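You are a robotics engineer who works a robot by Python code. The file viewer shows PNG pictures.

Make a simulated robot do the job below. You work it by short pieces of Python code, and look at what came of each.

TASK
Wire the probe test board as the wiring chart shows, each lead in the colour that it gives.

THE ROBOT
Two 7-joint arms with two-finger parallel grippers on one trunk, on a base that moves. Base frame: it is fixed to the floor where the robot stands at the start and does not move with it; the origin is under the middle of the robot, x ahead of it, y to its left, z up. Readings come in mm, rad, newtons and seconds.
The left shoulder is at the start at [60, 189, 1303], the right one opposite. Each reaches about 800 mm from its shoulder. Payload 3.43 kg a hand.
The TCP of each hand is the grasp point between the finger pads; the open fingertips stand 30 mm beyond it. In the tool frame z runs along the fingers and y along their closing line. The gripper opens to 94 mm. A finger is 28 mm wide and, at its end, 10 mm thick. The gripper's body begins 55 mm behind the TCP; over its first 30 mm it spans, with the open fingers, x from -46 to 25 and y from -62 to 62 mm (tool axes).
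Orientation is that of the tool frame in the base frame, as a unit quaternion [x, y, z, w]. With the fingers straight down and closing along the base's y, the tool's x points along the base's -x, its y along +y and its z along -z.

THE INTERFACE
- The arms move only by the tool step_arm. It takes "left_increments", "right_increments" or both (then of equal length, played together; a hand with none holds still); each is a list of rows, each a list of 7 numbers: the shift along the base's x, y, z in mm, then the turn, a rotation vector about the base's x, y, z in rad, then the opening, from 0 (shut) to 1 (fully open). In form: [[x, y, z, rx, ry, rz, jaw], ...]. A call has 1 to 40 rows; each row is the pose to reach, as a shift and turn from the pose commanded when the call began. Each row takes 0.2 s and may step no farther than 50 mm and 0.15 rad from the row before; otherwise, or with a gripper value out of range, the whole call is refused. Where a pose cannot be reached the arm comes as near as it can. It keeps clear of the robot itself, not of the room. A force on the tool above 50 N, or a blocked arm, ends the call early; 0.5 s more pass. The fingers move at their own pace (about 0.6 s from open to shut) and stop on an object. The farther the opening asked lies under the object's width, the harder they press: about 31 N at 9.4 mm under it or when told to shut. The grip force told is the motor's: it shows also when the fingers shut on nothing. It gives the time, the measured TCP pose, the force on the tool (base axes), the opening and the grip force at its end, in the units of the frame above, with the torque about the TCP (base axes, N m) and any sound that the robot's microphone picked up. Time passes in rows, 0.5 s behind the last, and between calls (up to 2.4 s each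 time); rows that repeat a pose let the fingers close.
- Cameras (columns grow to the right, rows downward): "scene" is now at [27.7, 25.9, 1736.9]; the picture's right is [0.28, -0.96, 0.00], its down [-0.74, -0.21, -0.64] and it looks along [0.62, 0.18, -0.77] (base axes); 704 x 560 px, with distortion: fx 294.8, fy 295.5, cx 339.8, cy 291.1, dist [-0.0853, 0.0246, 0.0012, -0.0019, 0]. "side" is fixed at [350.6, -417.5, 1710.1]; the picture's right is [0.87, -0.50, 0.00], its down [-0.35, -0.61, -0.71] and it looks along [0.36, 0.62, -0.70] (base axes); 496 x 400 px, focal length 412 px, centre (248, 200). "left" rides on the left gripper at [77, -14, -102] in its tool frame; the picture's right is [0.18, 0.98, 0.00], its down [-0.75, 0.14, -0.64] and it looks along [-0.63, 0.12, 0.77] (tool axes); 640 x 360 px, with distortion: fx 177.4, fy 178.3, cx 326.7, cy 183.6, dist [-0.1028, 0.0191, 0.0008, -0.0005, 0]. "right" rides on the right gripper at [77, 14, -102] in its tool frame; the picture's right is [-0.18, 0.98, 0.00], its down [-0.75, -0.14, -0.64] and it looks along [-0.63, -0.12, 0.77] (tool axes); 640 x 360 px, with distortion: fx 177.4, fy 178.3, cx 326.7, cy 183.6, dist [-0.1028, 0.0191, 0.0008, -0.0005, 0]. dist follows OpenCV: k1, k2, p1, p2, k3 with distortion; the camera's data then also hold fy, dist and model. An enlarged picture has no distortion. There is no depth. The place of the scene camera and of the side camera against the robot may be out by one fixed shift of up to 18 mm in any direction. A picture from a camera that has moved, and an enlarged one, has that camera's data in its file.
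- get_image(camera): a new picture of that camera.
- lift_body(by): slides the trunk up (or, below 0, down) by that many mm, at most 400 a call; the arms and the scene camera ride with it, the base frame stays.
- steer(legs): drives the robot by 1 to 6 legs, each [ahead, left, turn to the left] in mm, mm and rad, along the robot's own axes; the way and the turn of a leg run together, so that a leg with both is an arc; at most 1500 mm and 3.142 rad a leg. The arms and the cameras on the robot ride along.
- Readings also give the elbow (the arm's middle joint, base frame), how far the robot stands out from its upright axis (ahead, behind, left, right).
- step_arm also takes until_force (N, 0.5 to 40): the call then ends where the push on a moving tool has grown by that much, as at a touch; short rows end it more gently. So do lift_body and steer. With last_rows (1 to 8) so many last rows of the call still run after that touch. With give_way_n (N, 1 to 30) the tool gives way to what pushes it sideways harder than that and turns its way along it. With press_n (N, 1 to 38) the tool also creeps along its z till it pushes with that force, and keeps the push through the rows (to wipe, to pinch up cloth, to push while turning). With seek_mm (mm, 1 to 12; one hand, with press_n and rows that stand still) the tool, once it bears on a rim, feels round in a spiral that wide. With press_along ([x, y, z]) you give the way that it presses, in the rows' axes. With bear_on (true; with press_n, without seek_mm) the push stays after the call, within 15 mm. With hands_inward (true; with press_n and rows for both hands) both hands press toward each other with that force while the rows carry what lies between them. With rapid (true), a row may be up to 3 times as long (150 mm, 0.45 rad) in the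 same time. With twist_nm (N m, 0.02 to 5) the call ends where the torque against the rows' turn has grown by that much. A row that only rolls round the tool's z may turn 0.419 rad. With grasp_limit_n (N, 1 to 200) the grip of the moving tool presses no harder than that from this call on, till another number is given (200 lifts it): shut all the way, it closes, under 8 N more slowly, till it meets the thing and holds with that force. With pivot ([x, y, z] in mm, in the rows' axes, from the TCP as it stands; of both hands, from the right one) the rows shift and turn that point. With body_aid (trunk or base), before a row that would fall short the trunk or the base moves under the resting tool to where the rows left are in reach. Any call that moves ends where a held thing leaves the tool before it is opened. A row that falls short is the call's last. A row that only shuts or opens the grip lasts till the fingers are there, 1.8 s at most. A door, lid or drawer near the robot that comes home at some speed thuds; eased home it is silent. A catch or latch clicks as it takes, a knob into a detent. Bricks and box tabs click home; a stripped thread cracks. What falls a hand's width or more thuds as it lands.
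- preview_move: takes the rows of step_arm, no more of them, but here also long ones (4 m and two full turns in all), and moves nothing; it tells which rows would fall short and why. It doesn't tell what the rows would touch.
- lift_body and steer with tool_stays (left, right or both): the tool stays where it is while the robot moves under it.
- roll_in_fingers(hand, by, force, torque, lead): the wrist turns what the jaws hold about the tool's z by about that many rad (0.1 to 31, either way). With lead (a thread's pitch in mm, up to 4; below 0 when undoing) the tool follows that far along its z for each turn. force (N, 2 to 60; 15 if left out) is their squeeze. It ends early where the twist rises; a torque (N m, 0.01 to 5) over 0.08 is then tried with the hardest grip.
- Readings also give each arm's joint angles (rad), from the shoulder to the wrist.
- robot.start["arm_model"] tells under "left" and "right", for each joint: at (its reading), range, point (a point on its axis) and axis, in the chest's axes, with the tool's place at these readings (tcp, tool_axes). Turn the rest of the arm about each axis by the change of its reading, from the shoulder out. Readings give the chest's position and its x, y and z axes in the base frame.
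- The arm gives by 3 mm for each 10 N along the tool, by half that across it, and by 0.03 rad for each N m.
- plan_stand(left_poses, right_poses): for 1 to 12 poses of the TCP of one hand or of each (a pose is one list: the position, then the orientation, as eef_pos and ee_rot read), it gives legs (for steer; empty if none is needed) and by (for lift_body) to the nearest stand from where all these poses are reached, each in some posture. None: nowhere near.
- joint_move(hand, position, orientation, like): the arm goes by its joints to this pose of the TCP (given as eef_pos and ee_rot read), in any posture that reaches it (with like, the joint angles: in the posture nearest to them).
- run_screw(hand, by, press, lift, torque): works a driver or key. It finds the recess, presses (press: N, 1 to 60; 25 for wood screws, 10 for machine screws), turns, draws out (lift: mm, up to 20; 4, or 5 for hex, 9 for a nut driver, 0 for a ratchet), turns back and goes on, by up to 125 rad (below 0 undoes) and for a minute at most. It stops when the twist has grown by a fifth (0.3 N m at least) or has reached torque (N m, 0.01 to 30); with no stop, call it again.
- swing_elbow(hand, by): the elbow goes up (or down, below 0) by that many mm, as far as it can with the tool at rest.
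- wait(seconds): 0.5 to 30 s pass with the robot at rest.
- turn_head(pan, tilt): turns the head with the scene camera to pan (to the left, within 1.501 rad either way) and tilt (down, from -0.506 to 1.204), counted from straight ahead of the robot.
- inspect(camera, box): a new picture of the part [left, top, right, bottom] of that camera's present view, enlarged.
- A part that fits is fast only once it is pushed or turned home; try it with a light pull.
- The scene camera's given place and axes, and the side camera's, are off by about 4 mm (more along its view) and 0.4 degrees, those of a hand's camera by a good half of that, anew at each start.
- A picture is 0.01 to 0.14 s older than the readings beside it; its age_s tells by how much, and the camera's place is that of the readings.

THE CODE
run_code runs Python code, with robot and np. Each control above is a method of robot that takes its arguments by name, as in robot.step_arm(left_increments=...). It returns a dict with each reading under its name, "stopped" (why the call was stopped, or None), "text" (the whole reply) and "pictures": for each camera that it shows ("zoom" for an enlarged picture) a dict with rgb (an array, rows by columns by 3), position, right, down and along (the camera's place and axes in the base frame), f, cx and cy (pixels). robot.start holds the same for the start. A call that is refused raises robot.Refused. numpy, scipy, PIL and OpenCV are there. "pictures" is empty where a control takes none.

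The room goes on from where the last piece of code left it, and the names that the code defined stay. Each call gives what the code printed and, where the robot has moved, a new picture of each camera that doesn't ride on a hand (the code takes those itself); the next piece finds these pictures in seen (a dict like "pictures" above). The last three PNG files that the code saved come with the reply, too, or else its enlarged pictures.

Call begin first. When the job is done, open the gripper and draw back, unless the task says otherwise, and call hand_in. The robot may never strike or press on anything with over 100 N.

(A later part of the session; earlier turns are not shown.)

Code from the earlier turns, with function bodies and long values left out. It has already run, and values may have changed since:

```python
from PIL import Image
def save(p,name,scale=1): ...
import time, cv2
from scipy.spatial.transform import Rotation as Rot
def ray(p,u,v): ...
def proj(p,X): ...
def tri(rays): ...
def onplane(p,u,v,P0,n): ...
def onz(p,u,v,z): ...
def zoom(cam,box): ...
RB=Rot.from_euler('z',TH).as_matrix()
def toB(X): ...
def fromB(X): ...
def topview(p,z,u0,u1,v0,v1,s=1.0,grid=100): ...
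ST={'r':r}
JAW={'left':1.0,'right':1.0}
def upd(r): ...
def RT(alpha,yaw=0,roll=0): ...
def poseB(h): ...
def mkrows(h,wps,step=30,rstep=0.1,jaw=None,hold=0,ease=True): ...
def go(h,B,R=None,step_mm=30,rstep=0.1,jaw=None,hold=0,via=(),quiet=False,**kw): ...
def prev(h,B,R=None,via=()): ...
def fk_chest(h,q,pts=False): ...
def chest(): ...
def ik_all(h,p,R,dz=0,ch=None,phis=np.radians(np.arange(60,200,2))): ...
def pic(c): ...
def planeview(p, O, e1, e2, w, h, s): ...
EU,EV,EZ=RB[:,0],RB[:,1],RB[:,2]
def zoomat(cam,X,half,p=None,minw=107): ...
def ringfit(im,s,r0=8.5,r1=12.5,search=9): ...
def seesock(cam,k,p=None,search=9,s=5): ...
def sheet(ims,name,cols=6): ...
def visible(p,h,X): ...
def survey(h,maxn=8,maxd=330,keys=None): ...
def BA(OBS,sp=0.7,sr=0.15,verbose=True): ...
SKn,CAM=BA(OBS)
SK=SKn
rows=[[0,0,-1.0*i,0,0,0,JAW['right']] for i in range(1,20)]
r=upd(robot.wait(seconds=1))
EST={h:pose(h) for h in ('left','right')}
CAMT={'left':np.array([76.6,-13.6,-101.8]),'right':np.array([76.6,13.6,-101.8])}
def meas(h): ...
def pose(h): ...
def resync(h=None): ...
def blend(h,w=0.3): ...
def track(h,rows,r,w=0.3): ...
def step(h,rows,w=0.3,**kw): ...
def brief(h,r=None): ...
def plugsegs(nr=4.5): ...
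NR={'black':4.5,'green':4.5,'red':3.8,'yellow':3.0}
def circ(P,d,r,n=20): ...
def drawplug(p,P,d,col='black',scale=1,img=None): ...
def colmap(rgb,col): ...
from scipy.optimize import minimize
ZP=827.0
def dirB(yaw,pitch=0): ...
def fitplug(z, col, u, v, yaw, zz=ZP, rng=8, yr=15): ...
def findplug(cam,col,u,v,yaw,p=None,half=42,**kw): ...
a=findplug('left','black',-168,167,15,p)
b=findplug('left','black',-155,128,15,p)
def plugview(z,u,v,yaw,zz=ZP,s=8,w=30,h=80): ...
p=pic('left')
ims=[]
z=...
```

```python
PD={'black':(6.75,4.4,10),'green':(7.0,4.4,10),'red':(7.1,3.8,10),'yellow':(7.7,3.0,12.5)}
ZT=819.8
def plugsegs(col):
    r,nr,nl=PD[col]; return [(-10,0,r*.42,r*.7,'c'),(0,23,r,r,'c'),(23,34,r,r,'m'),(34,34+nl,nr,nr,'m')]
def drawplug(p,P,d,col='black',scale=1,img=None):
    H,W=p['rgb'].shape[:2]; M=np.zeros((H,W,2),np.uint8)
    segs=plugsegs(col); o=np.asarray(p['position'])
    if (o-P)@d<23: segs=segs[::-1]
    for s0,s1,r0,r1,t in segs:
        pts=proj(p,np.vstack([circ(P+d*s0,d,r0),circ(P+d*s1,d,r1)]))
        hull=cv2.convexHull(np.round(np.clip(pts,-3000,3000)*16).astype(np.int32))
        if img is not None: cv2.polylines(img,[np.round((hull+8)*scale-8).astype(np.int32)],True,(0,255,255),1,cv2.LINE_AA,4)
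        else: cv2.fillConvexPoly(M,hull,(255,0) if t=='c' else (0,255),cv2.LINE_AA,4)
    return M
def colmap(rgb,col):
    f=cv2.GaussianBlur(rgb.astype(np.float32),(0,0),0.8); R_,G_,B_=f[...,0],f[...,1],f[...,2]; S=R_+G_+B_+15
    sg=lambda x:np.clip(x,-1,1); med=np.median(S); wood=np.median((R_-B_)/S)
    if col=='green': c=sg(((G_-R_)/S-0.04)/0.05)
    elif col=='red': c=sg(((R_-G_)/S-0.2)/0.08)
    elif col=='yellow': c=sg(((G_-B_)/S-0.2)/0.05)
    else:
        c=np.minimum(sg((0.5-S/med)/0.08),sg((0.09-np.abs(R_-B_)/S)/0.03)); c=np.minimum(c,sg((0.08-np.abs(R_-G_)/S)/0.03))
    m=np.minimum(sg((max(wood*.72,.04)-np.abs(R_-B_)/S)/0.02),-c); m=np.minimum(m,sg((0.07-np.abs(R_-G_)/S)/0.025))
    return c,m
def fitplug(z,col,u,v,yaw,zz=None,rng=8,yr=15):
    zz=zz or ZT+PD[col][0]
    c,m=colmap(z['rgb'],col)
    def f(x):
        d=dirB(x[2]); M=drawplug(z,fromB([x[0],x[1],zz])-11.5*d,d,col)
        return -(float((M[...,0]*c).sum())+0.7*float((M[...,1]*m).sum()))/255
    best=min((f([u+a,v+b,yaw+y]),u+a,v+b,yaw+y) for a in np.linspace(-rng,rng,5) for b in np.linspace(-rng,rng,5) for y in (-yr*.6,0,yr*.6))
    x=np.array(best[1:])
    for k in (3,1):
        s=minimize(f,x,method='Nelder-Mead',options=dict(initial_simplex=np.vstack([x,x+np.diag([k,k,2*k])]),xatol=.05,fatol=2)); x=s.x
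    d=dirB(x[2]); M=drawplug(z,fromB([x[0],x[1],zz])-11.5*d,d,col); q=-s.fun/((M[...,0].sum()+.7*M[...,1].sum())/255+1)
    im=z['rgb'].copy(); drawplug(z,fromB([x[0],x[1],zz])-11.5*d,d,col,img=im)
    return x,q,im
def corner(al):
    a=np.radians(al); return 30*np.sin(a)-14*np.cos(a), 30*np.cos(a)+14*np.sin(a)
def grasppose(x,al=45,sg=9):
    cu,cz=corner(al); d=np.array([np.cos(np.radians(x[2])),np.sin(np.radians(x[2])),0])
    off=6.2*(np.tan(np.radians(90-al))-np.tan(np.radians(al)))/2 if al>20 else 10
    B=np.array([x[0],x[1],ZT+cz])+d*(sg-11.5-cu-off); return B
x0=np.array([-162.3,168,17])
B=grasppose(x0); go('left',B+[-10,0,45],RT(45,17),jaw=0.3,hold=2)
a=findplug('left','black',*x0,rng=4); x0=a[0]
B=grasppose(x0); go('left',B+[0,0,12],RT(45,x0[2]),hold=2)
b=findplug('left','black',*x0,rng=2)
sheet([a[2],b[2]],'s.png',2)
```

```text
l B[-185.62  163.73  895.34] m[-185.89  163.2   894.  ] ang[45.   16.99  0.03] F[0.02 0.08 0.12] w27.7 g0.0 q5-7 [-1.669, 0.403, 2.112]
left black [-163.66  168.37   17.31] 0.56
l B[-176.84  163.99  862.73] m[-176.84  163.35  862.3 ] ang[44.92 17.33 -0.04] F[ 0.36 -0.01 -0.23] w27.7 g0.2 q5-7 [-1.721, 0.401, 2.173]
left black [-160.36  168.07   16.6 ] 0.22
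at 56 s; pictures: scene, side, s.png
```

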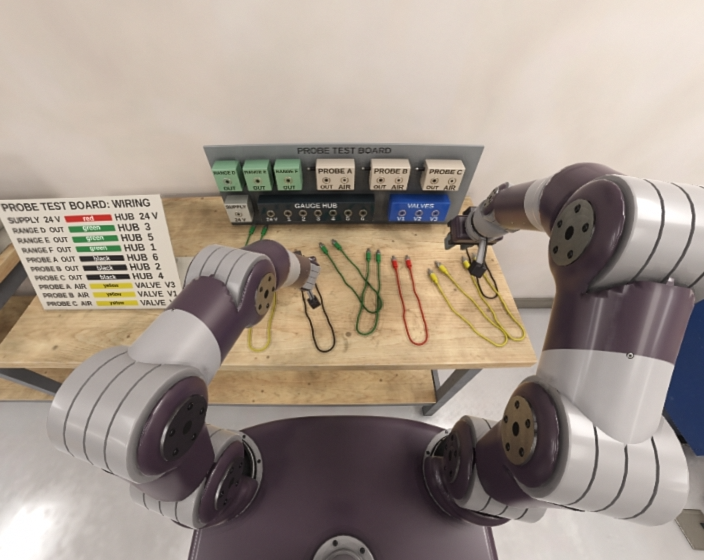

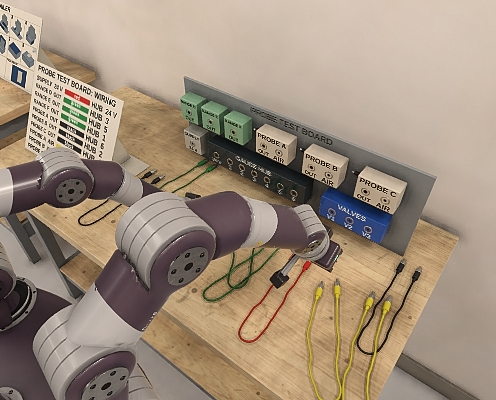

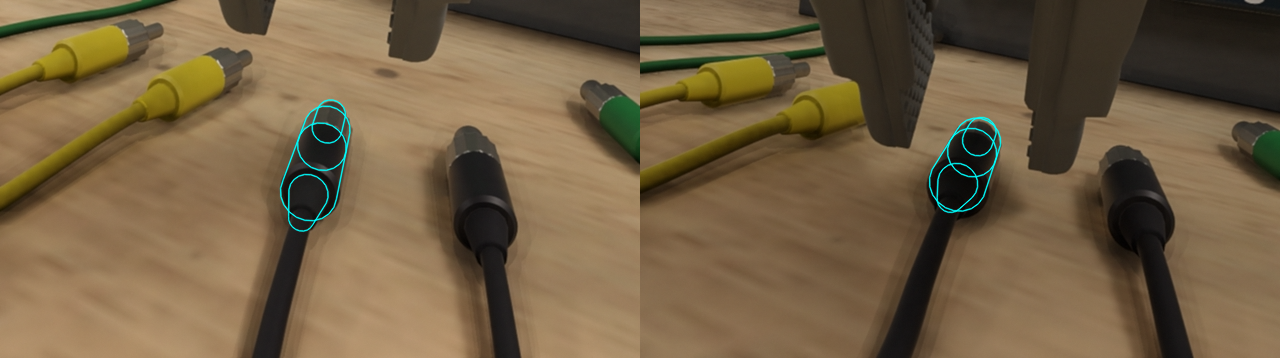

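```python
def rel(h,dB,n=1,jaw=None,hold=0,**kw):
    d=RB@np.asarray(dB,float); j=JAW[h] if jaw is None else jaw
    rows=[[*(float(t) for t in d*i/n),0,0,0,float(j)] for i in range(1,n+1)]; rows+=[rows[-1]]*hold
    return step(h,rows,**kw)
def grip(h,j,hold=3,**kw): return rel(h,[0,0,0],1,j,hold,**kw)
def touchdown(h,maxd=6):
    p,R=pose(h); r=rel(h,[0,0,-maxd],int(maxd/0.7)+1,until_force=1.5)
    if r['stopped']:
        pm=meas(h)[0]; EST[h]=(np.array([p[0]*.7+.3*pm[0],p[1]*.7+.3*pm[1],pm[2]]),R)
    return r
go('right',[-110,-30,930],RT(45,60),jaw=1,hold=1)
go('left',B+[0,0,3],RT(45,x0[2])); touchdown('left'); brief('left')
rel('left',[0,0,0.4]); grip('left',0); brief('left')
def look(cam,B,half=60,name=None,scale=2):
    z=zoomat(cam,fromB(B),half,minw=107 if cam in('left','right') else 118 if cam=='scene' else 83)
    im=z['rgb'][::-1,::-1] if cam in('left','right') else z['rgb']
    if name: Image.fromarray(im).resize((int(im.shape[1]*scale),int(im.shape[0]*scale)),Image.LANCZOS).save(name)
    return z,im
look('right',[-163,168,835],40,'a.png'); look('left',[-163,168,830],20,'b.png')
rel('left',[0,0,60],4,hold=2); brief('left')
look('right',[-190,168,870],70,'c.png')
```

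```text
r B[-110.21  -30.38  929.94] m[-110.7   -31.28  929.8 ] ang[45.05 60.07  0.06] F[-0.57  0.45 -0.4 ] w94.3 g0.0 q5-7 [1.005, 0.827, -1.721]
l B[-177.1   164.32  854.  ] m[-177.68  164.45  854.2 ] ang[44.96 17.37 -0.06] F[ 0.33 -0.25 -0.9 ] w27.7 g0.1 q5-7 [-1.74, 0.403, 2.194]
l B[-177.32  164.09  850.5 ] m[-177.84  163.55  850.5 ] ang[44.96 17.37 -0.06] F[-0.21  1.06  0.1 ] w27.7 g0.1 q5-7 [-1.742, 0.403, 2.199] STOP:stopped in row 7 (left hand): the force on the tool changed by as much as was asked; the commanded pose now lies on the row's line, as far along as the tool got
l B[-177.15  164.01  851.3 ] m[-176.4   164.14  852.5 ] ang[44.88 17.43 -0.  ] F[-0.04 -0.09  0.44] w13.2 g31.2 q5-7 [-1.737, 0.412, 2.189]
l B[-177.51  164.36  911.24] m[-178.36  165.17  911.1 ] ang[44.91 17.43  0.08] F[-0.5   0.25 -0.12] w13.2 g31.2 q5-7 [-1.573, 0.405, 2.009]
at 65 s; pictures: scene, side, a.png, b.png, c.png
```

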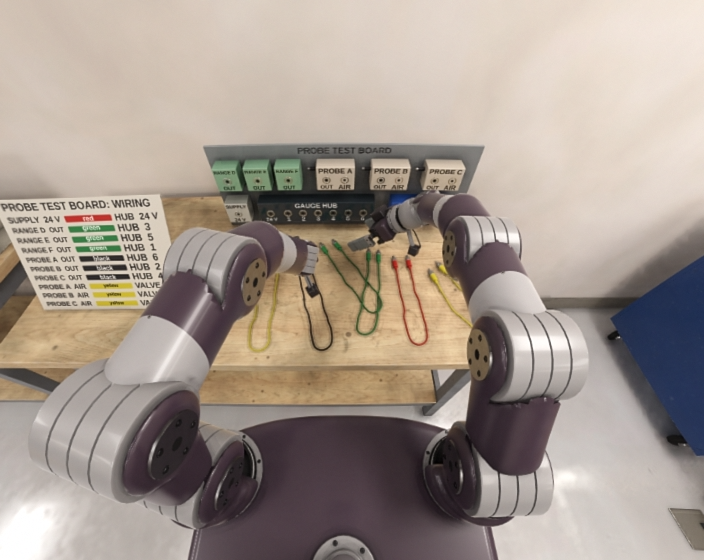

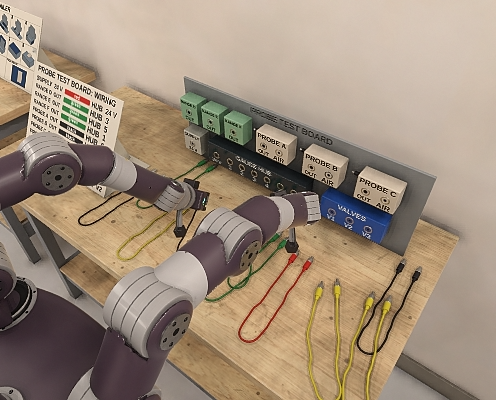

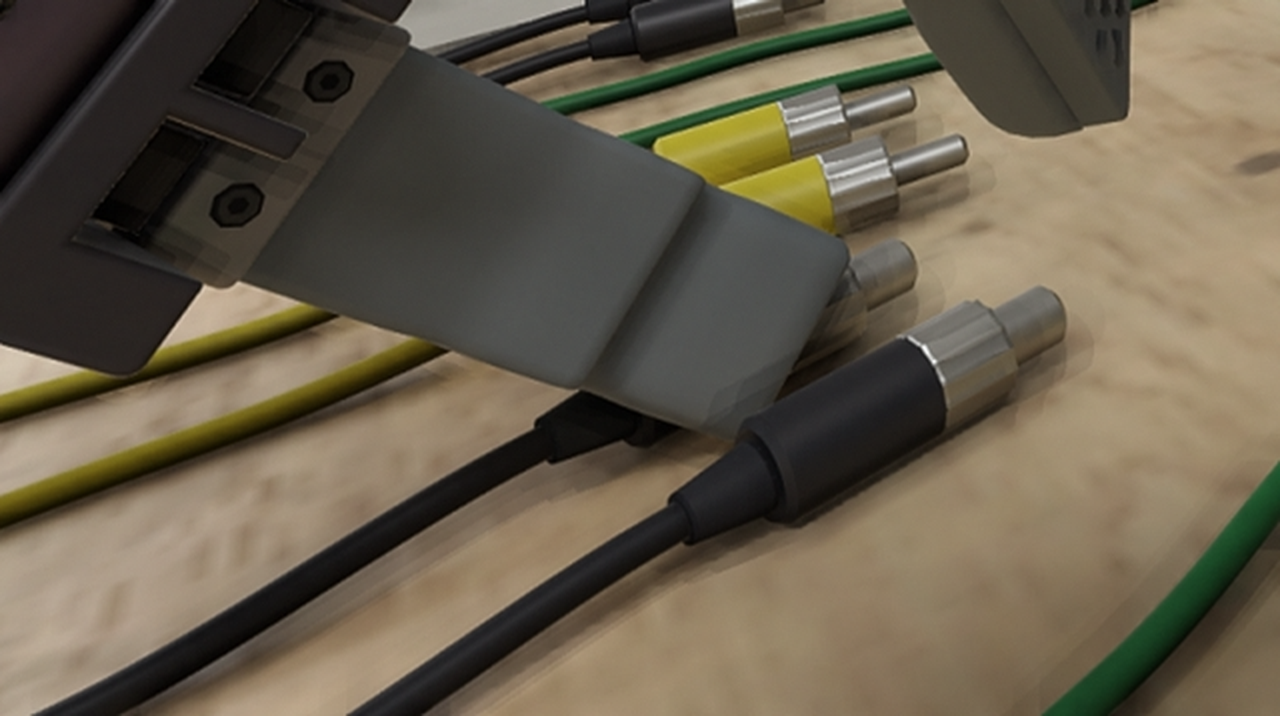

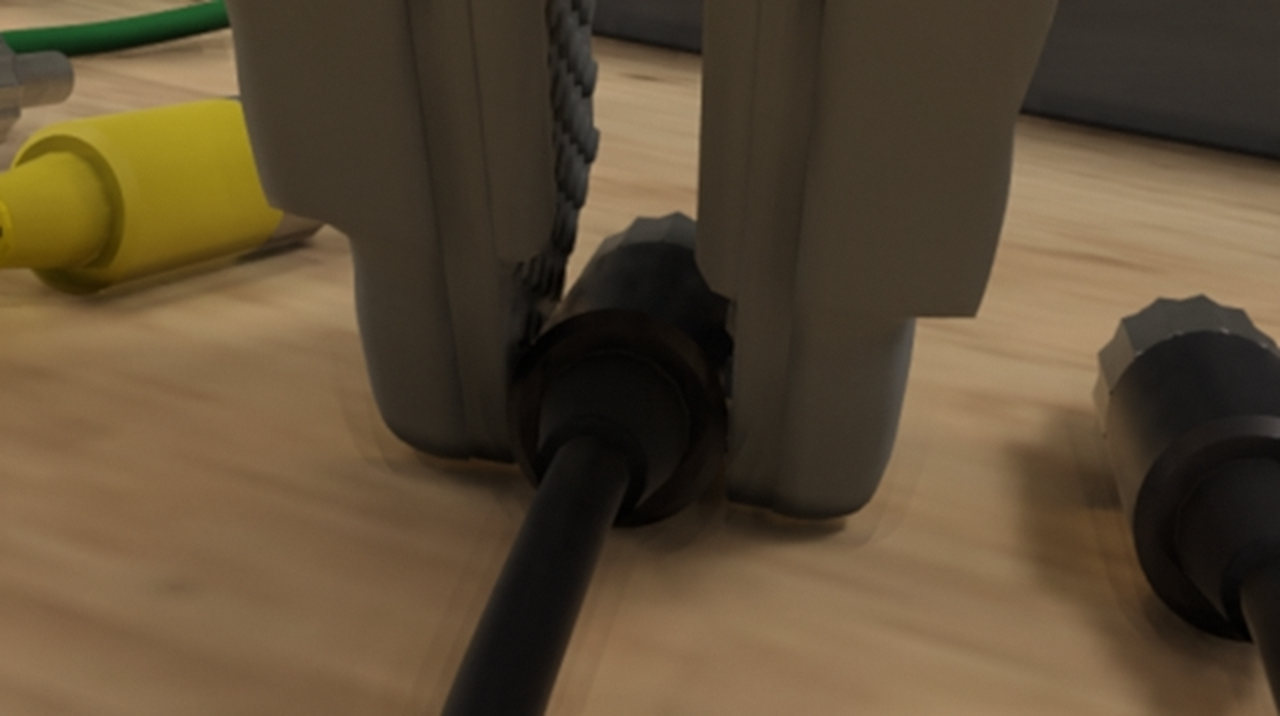

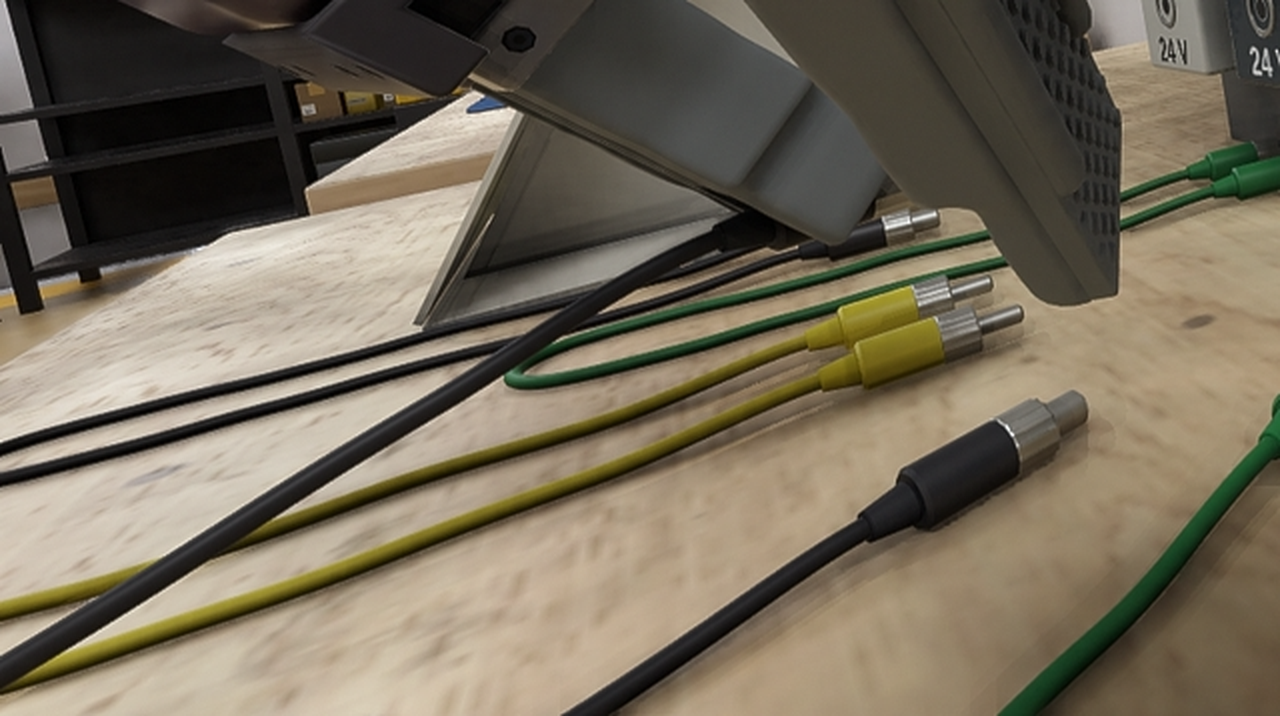

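```python
HELD={}
def sethold(h,col,sg=9,al=45,cl=0.4):
    cu,cz=corner(al); off=6.2*(np.tan(np.radians(90-al))-np.tan(np.radians(al)))/2 if al>20 else 10
    HELD[h]=dict(col=col,al=al,tip=np.array([cu+off+34+PD[col][2]-sg,0,-(cz+cl-PD[col][0])]))
sethold('left','black'); print(HELD)
def prepose(h,k,gap): return SK[k]-HELD[h]['tip']-[gap,0,0]
go('right',[-80,-50,990],RT(45,55))
go('left',prepose('left','H2',12),RT(45),via=[(prepose('left','H2',50),RT(45))],step_mm=20,hold=3)
def camcorr(p,h):
    q=dict(p); c=CAM[0 if h=='left' else 1]; R=pose(h)[1]
    Rc=R@Rot.from_rotvec(np.radians(c[3:])).as_matrix()@R.T
    q['position']=np.array(p['position'])+R@c[:3]
    for k in ('right','down','along'): q[k]=Rc@np.array(p[k])
    return q
def locate(h,keys,show=None):
    p=pic(h); rays=[]; ims=[]; R=pose(h)[1]; c=CAM[0 if h=='left' else 1]; Rc=R@Rot.from_rotvec(np.radians(c[3:])).as_matrix()@R.T
    for k in keys:
        o=seesock(h,k,p,search=4)
        if o is None: continue
        d=o['Y']-o['o']; d=Rc@d/np.linalg.norm(d); rays.append((fromB(SK[k]),d)); ims.append(o['im'])
    # camera place from rays, with a weak prior on the tracked pose
    prior=pose(h)[0]+R@(CAMT[h]+c[:3]); A_=np.eye(3)*0.06; b=A_@prior
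    for X,d in rays: M=np.eye(3)-np.outer(d,d); A_=A_+M; b=b+M@X
    o=np.linalg.solve(A_,b); res=[round(float(np.linalg.norm(np.cross(X-o,d))),2) for X,d in rays]
    tp=o-R@(CAMT[h]+c[:3])
    print('  locate',toB(tp),'est',toB(pose(h)[0]),'cam',toB(p['position']-R@CAMT[h]),res)
    return tp,ims,res
tp,ims,res=locate('left',['H24','H1','H3','H4']); sheet(ims,'s.png')
look('left',SK['H2']-[20,0,0],35,'a.png'); look('right',SK['H2']-[20,0,0],35,'b.png')
```

```text
{'left': {'col': 'black', 'al': 45, 'tip': array([ 46.31,   0.  , -24.76])}}
r B[-80.11 -49.85 990.24] m[-80.36 -49.5  990.8 ] ang[45.07 55.03  0.09] F[ 0.28  1.18 -0.5 ] w94.3 g0.0 q5-7 [0.888, 0.88, -1.497]
l B[-52.7  153.11 929.18] m[-52.38 153.05 929.1 ] ang[45.01  0.05 -0.09] F[ 0.72 -0.12 -0.18] w13.1 g31.0 q5-7 [-1.299, 0.108, 1.408]
  locate [-52.68 150.97 929.03] est [-52.7  153.11 929.18] cam [-53.54 151.68 929.07] [0.08, 0.06, 0.03, 0.06]
at 69 s; pictures: scene, side, s.png, a.png, b.png
```

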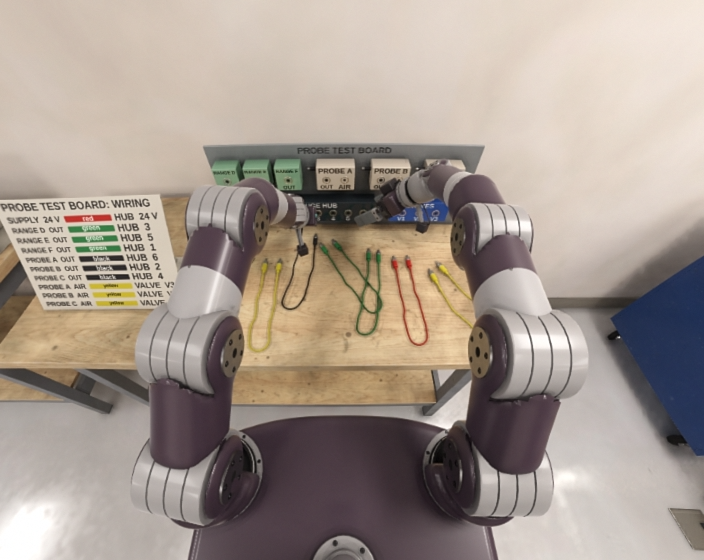

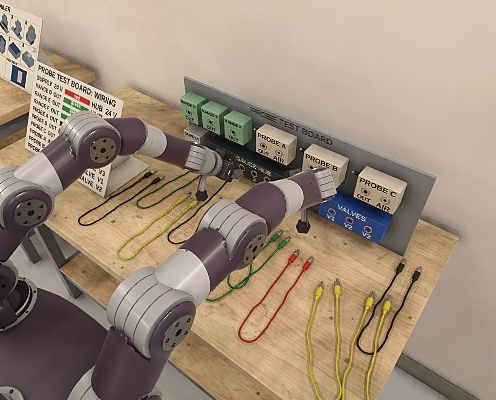

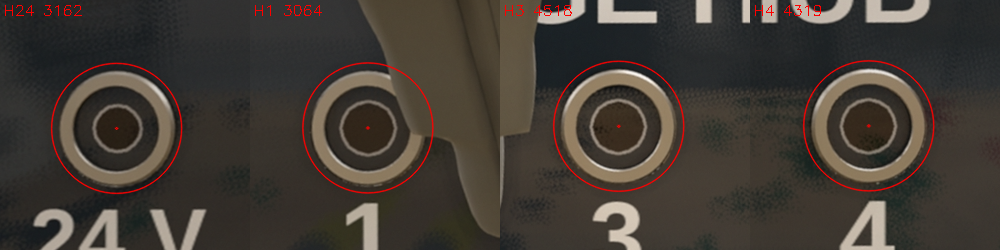

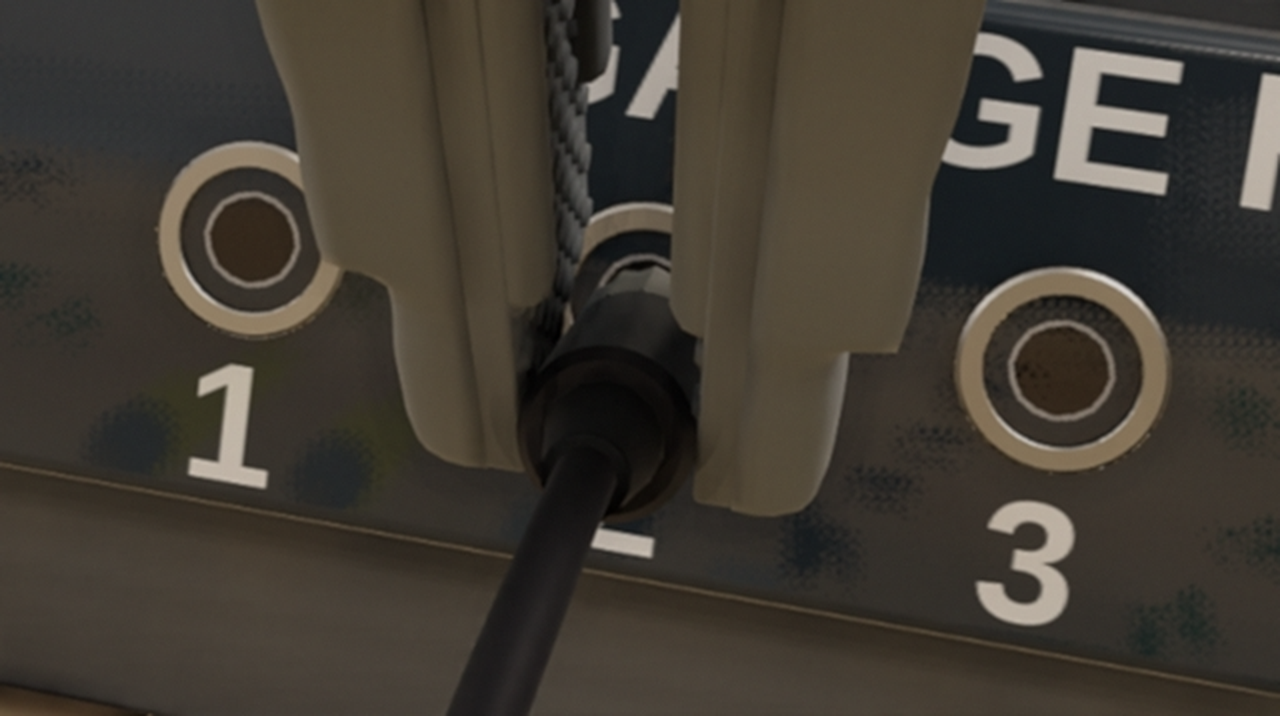

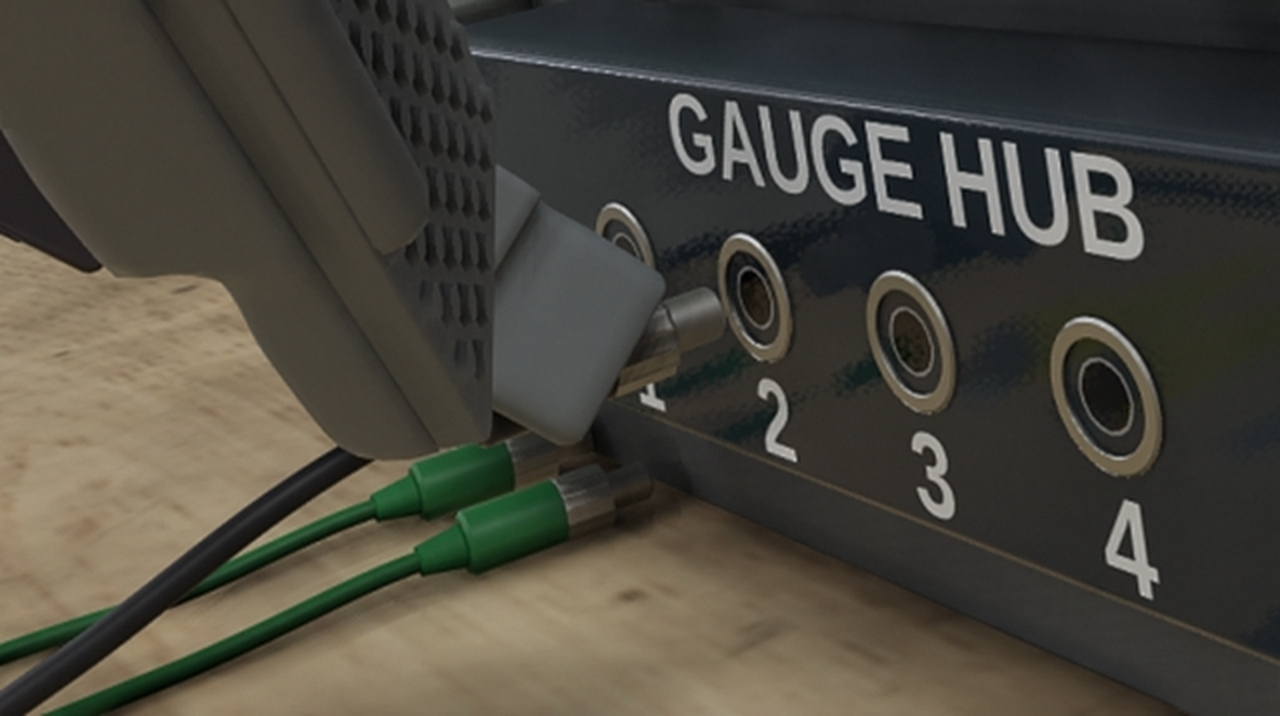

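```python
def heldview(h,dy=0,dz=0,du=0,pitch=0,scale=2):
    H=HELD[h]; R=pose(h)[1]; L=R@(RB.T@RT(H['al'])).T   # level frame of the hand
    col=H['col']; p=pic(h); tp=np.array(p['position'])-R@CAMT[h]
    d=L@np.array([np.cos(np.radians(pitch)),0,np.sin(np.radians(pitch))]); G=tp+L@(H['tip']+[du,dy,dz]-np.array([34+PD[col][2]-9,0,0])); rear=G-9*d
    z=zoomat(h,G,18,p); zc_=camcorr(z,h)
    im=cv2.resize(z['rgb'],None,fx=scale,fy=scale,interpolation=cv2.INTER_CUBIC)
    im=(255*(im/255.)**0.6).astype(np.uint8)
    r=PD[col][0]
    for s,rr in ((0,r),(23,r),(34,r),(-10,r*.42)):
        pts=(proj(zc_,circ(rear+d*s,d,rr,36))+.5)*scale-.5
        for q in pts: cv2.circle(im,(int(round(q[0])),int(round(q[1]))),1,(0,255,255),-1)
    return im[::-1,::-1].copy()
Image.fromarray(heldview('left')).save('a.png')
topview(zoom('side',[130,150,330,310]),827,-400,60,-100,400,2.5,50).save('b.png')
```

```text
at 69 s; pictures: a.png, b.png
```

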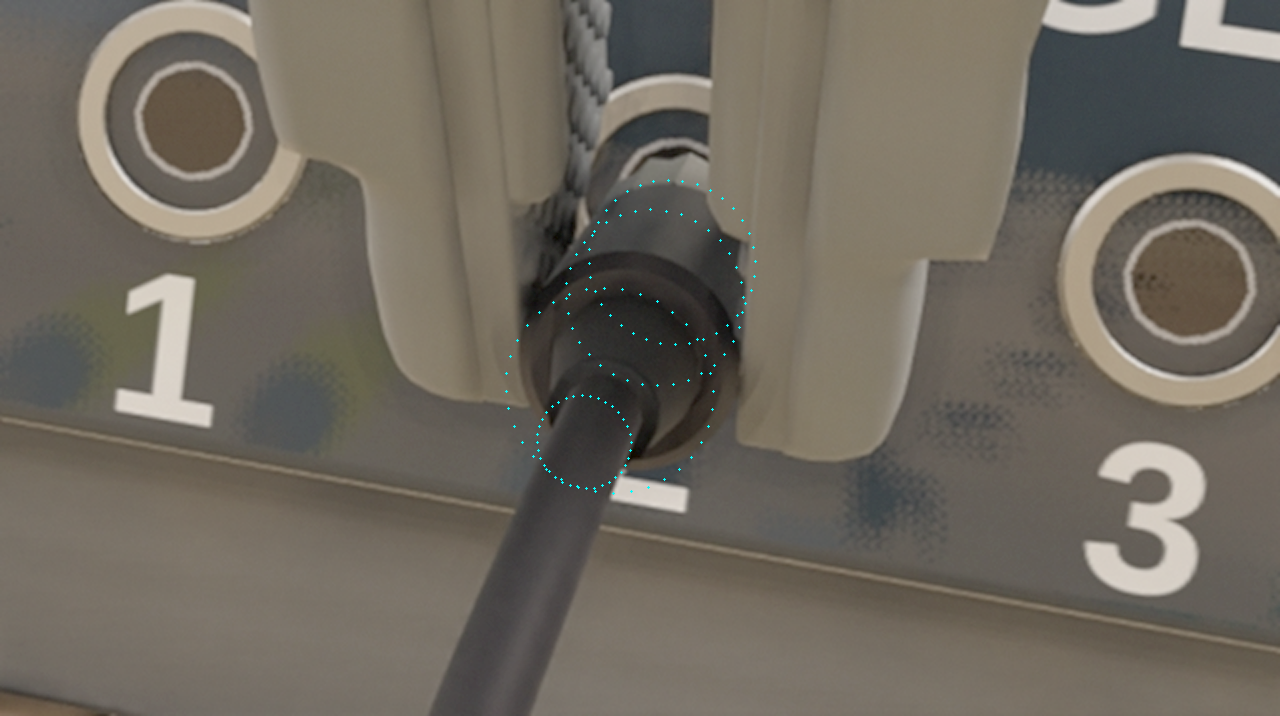

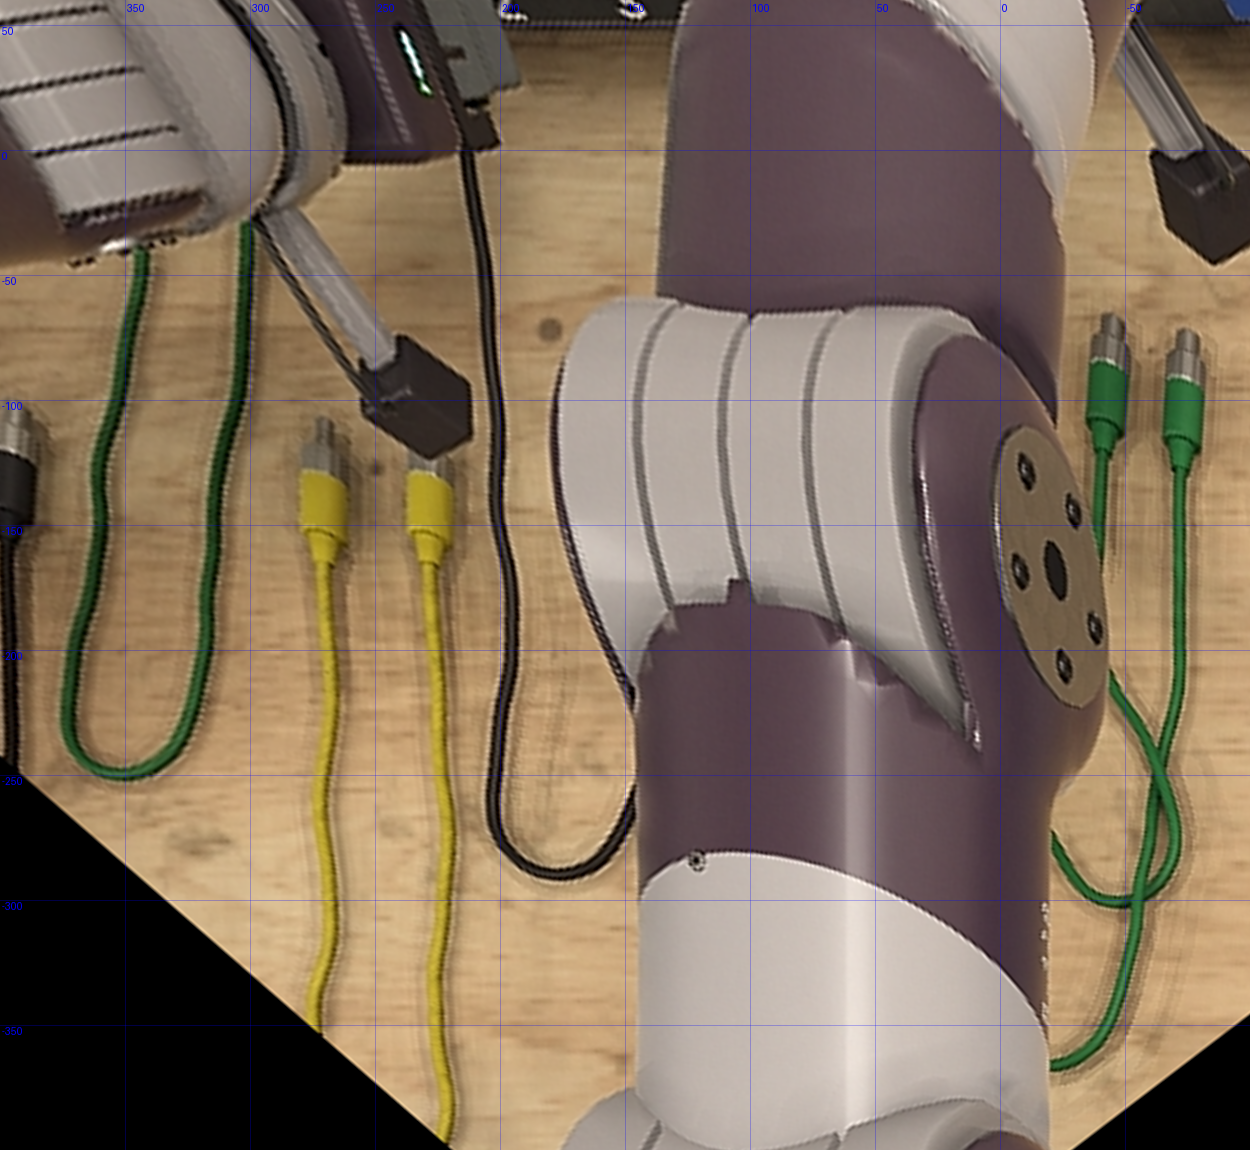

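```python
PD['black']=(7.0,4.4,10)
def heldfit(h,s=12):
    H=HELD[h]; R=pose(h)[1]; L=R@(RB.T@RT(H['al'])).T; col=H['col']; r=PD[col][0]
    p=pic(h); tp=np.array(p['position'])-R@CAMT[h]
    rear=tp+L@(H['tip']-np.array([34+PD[col][2],0,0]))
    z=camcorr(zoomat(h,rear,18,p),h)
    im=planeview(z,rear,-L[:,1],-L[:,2],30,30,s); im=(255*(im/255.)**0.6).astype(np.uint8)
    sc,dx,dy=ringfit(im,s,r-1.6,r+0.6,3)
    c=(im.shape[0]-1)/2; v=im.copy()
    for t in np.linspace(0,2*np.pi,40): cv2.circle(v,(int(round(c+(dx+r*np.cos(t))*s)),int(round(c+(dy+r*np.sin(t))*s))),1,(0,255,255),-1)
    for t in np.linspace(0,2*np.pi,60):
        for sp in (23,34):
            X=rear+L@np.array([sp,-dx+r*np.cos(t),-dy+r*np.sin(t)]); o=z['position']; d=X-o; Y=o+d*((rear-o)@L[:,0])/(d@L[:,0])
            if np.sin(t)>0.2: cv2.circle(v,(int(round(c-(Y-rear)@L[:,1]*s)),int(round(c-(Y-rear)@L[:,2]*s))),1,(255,0,255),-1)
    print('  heldfit dv %.2f dz %.2f sc %.0f'%(-dx,-dy,sc))
    return np.array([0,-dx,-dy]),v
HELD['left']['tip']=np.array([46.3,0,-24.5])
off,v=heldfit('left'); Image.fromarray(v).resize((720,720)).save('a.png')
tp,ims,res=locate('left',['H24','H1','H3','H4'])
R=pose('left')[1]; L=R@(RB.T@RT(45)).T
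print('tip',toB(tp+L@(HELD['left']['tip']+off)),SK['H2'])
z,im=look('right',SK['H2']-[15,0,0],20); 
zc_=camcorr(z,'right'); im=planeview(zc_,fromB([-15,152,904.45]),EU,-EZ,70,40,16).copy()
for t in range(-20,21,2): cv2.line(im,(0,320-t*16),(im.shape[1],320-t*16),(0,255,255),1) if t in(0,) else cv2.line(im,(0,320-t*16),(30,320-t*16),(0,255,255),1)
Image.fromarray(im).save('b.png')
```

```text
heldfit dv -0.84 dz 2.33 sc 128
  locate [-52.72 150.95 929.03] est [-52.7  153.11 929.18] cam [-53.63 151.72 929.17] [0.07, 0.02, 0.08, 0.04]
tip [ -6.42 150.11 906.86] [  5.47 153.13 904.45]
at 69 s; pictures: a.png, b.png
```

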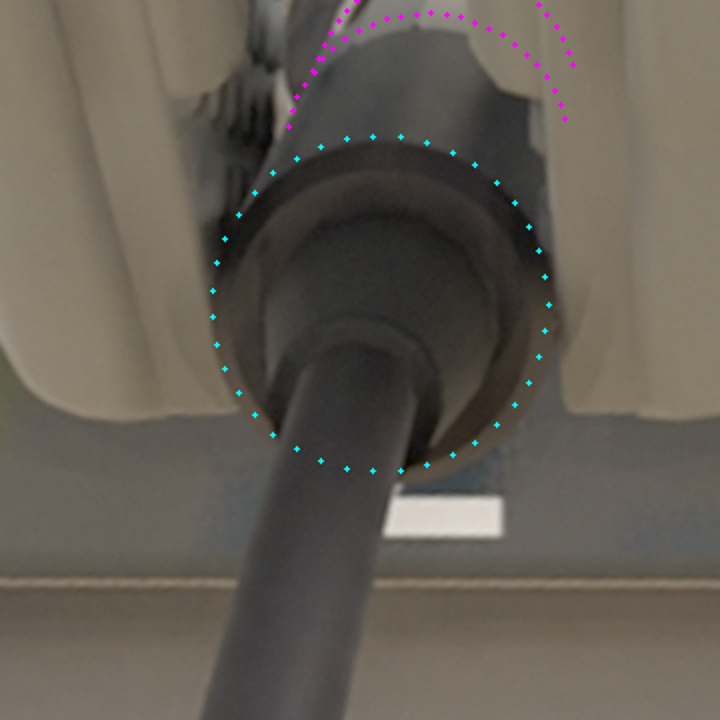

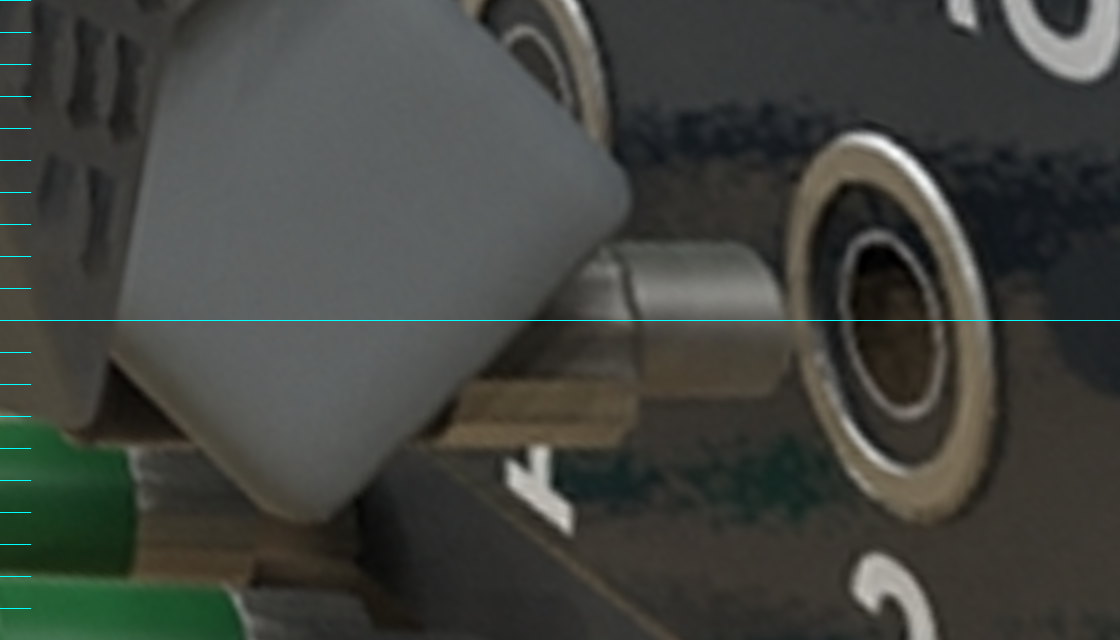

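```python
rel('left',[4,2.8,-1.5],2,hold=2); brief('left')
tp,ims,res=locate('left',['H24','H1','H3','H4'])
for i in range(8):
    r=rel('left',[2.5,0,0],3,hold=2,until_force=8); brief('left')
    if r['stopped']: break
look('right',SK['H2']-[15,0,0],20,'a.png')
Image.fromarray(heldfit('left')[1]).resize((720,720)).save('b.png')
```

```text
l B[-48.8  156.   928.26] m[-49.02 156.2  929.6 ] ang[45.01  0.09 -0.16] F[ 0.02 -0.07 -0.14] w13.1 g30.5 q5-7 [-1.267, 0.105, 1.374]
  locate [-48.99 154.09 927.99] est [-48.8  156.   928.26] cam [-49.4  154.68 928.16] [0.11, 0.15, 0.11, 0.18]
l B[-46.17 155.73 928.36] m[-45.89 155.12 928.6 ] ang[45.01  0.11 -0.2 ] F[ 0.15 -0.26 -0.53] w13.1 g30.9 q5-7 [-1.232, 0.106, 1.337]
l B[-43.75 155.63 928.37] m[-43.94 155.39 928.4 ] ang[45.01  0.13 -0.23] F[ 0.14 -0.11 -0.23] w13.1 g31.0 q5-7 [-1.208, 0.105, 1.312]
l B[-41.16 156.   928.2 ] m[-40.95 156.86 927.8 ] ang[45.01  0.07 -0.26] F[-0.78 -0.38  0.27] w13.1 g30.8 q5-7 [-1.161, 0.105, 1.262]
l B[-39.01 156.12 928.35] m[-39.84 156.4  928.7 ] ang[44.99  0.07 -0.25] F[-2.86 -0.01 -0.2 ] w13.1 g30.4 q5-7 [-1.105, 0.11, 1.208]
l B[-36.59 156.08 928.28] m[-36.76 155.98 928.1 ] ang[44.99  0.06 -0.29] F[-4.04  0.58  0.86] w13.1 g31.7 q5-7 [-1.075, 0.112, 1.178]
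l B[-35.07 155.93 928.34] m[-37.36 155.58 928.5 ] ang[44.96  0.05 -0.31] F[-7.84 -0.09  1.58] w13.1 g31.2 q5-7 [-1.005, 0.115, 1.108]
l B[-33.57 155.71 928.27] m[-35.9  155.19 928.1 ] ang[44.9   0.04 -0.31] F[-10.28   0.58   1.42] w13.1 g30.8 q5-7 [-0.948, 0.119, 1.051]
l B[-31.44 155.4  928.61] m[-32.32 154.68 929.4 ] ang[44.8   0.08 -0.28] F[-8.62  0.41  0.99] w13.1 g31.1 q5-7 [-0.876, 0.126, 0.977] | heard: snap
  heldfit dv -0.83 dz 2.00 sc 127
at 81 s; pictures: scene, side, a.png, b.png
```

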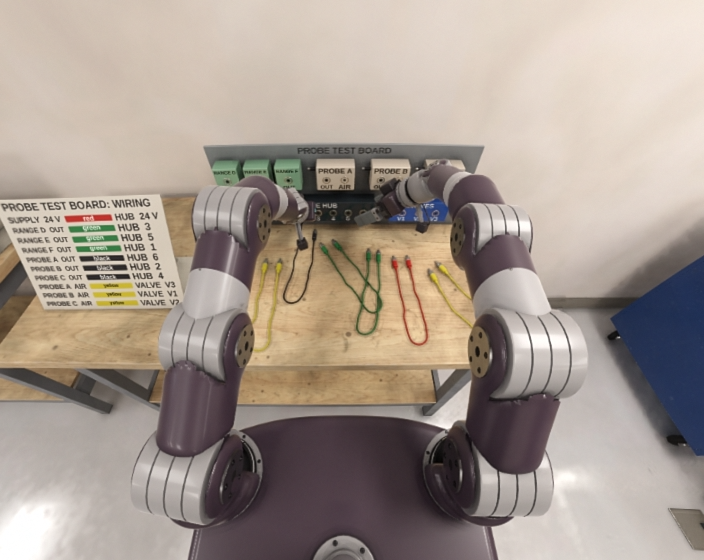

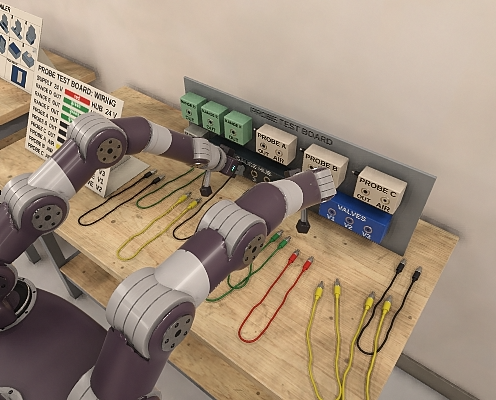

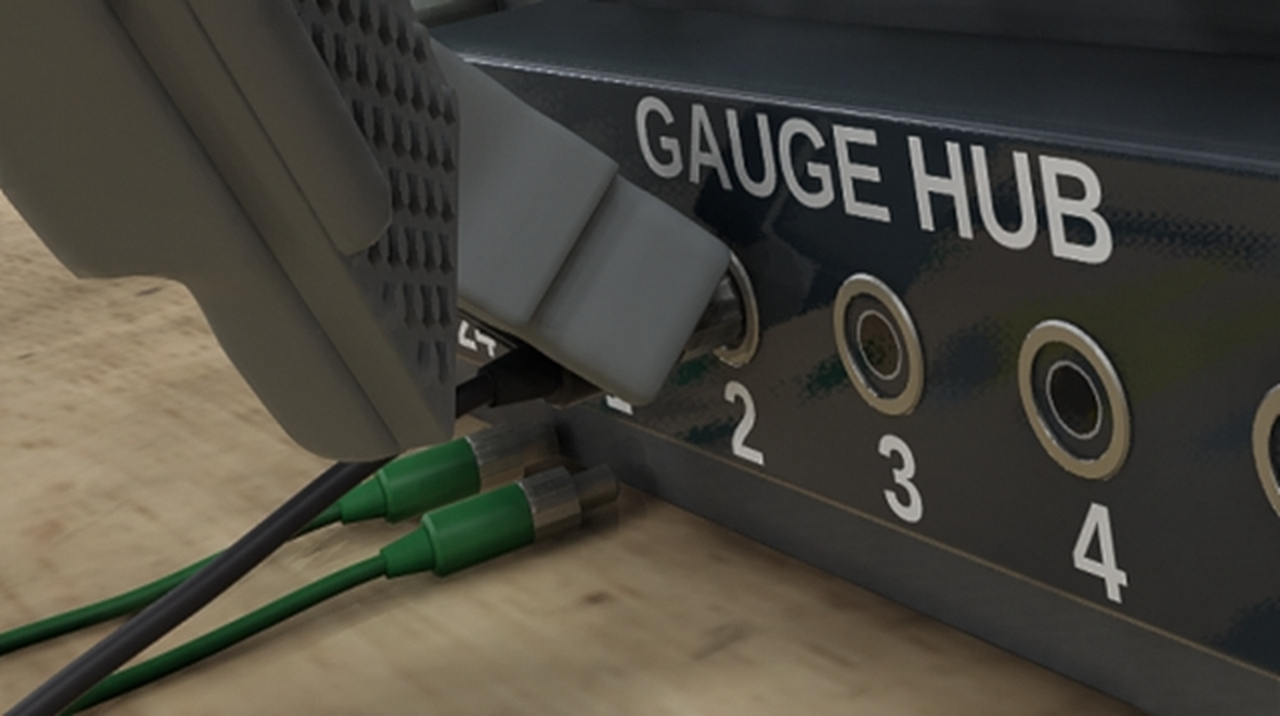

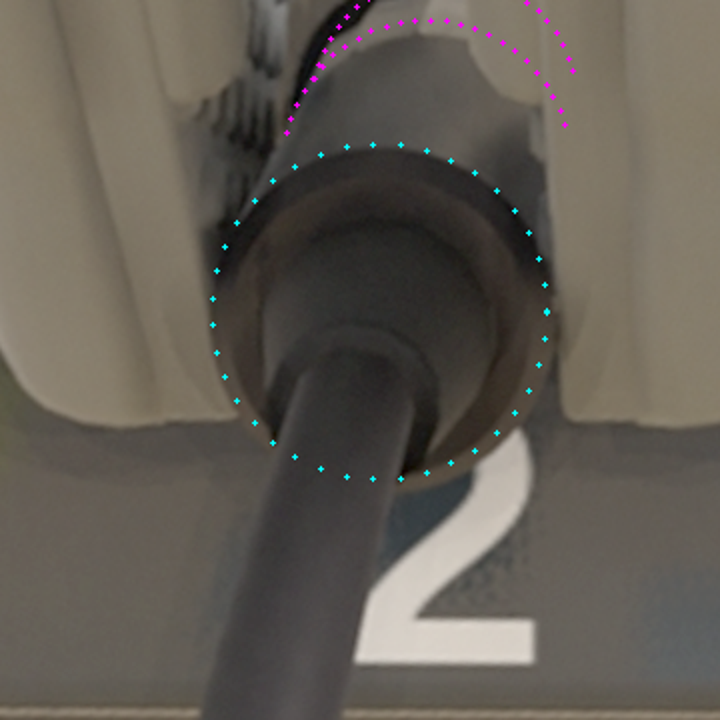

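```python
r=rel('left',[1.0,0,0],2,hold=3); brief('left')
tp,ims,res=locate('left',['H24','H1','H3','H4'])
r=rel('left',[-3,0,0],3,hold=3); brief('left')
tp,ims,res=locate('left',['H24','H1','H3','H4'])
r=rel('left',[-1,0,0],2,hold=3); brief('left')
tp,ims,res=locate('left',['H24','H1','H3','H4'])
```

```text
l B[-30.88 155.81 928.46] m[-31.89 156.78 928.1 ] ang[44.79  0.07 -0.29] F[-9.12  0.74  1.9 ] w13.1 g31.6 q5-7 [-0.867, 0.126, 0.969]
  locate [-31.53 153.73 927.88] est [-30.88 155.81 928.46] cam [-31.64 153.46 929.24] [0.25, 0.06, 0.12, 0.27]
l B[-33.31 156.11 928.29] m[-31.98 156.81 927.9 ] ang[44.82  0.1  -0.29] F[-2.93  0.58  1.39] w13.1 g30.6 q5-7 [-0.934, 0.12, 1.035]
  locate [-31.89 154.02 927.5 ] est [-33.31 156.11 928.29] cam [-32.2  155.29 927.42] [0.13, 0.06, 0.03, 0.09]
l B[-33.61 156.32 928.17] m[-31.98 156.81 927.9 ] ang[44.85  0.12 -0.29] F[ 0.01  0.36 -0.52] w13.1 g31.5 q5-7 [-0.948, 0.119, 1.049]
  locate [-31.95 154.05 927.61] est [-33.61 156.32 928.17] cam [-32.2  155.34 927.58] [0.16, 0.06, 0.04, 0.07]
at 84 s; pictures: scene, side, 249_zoom.png, 250_zoom.png, 251_zoom.png
```

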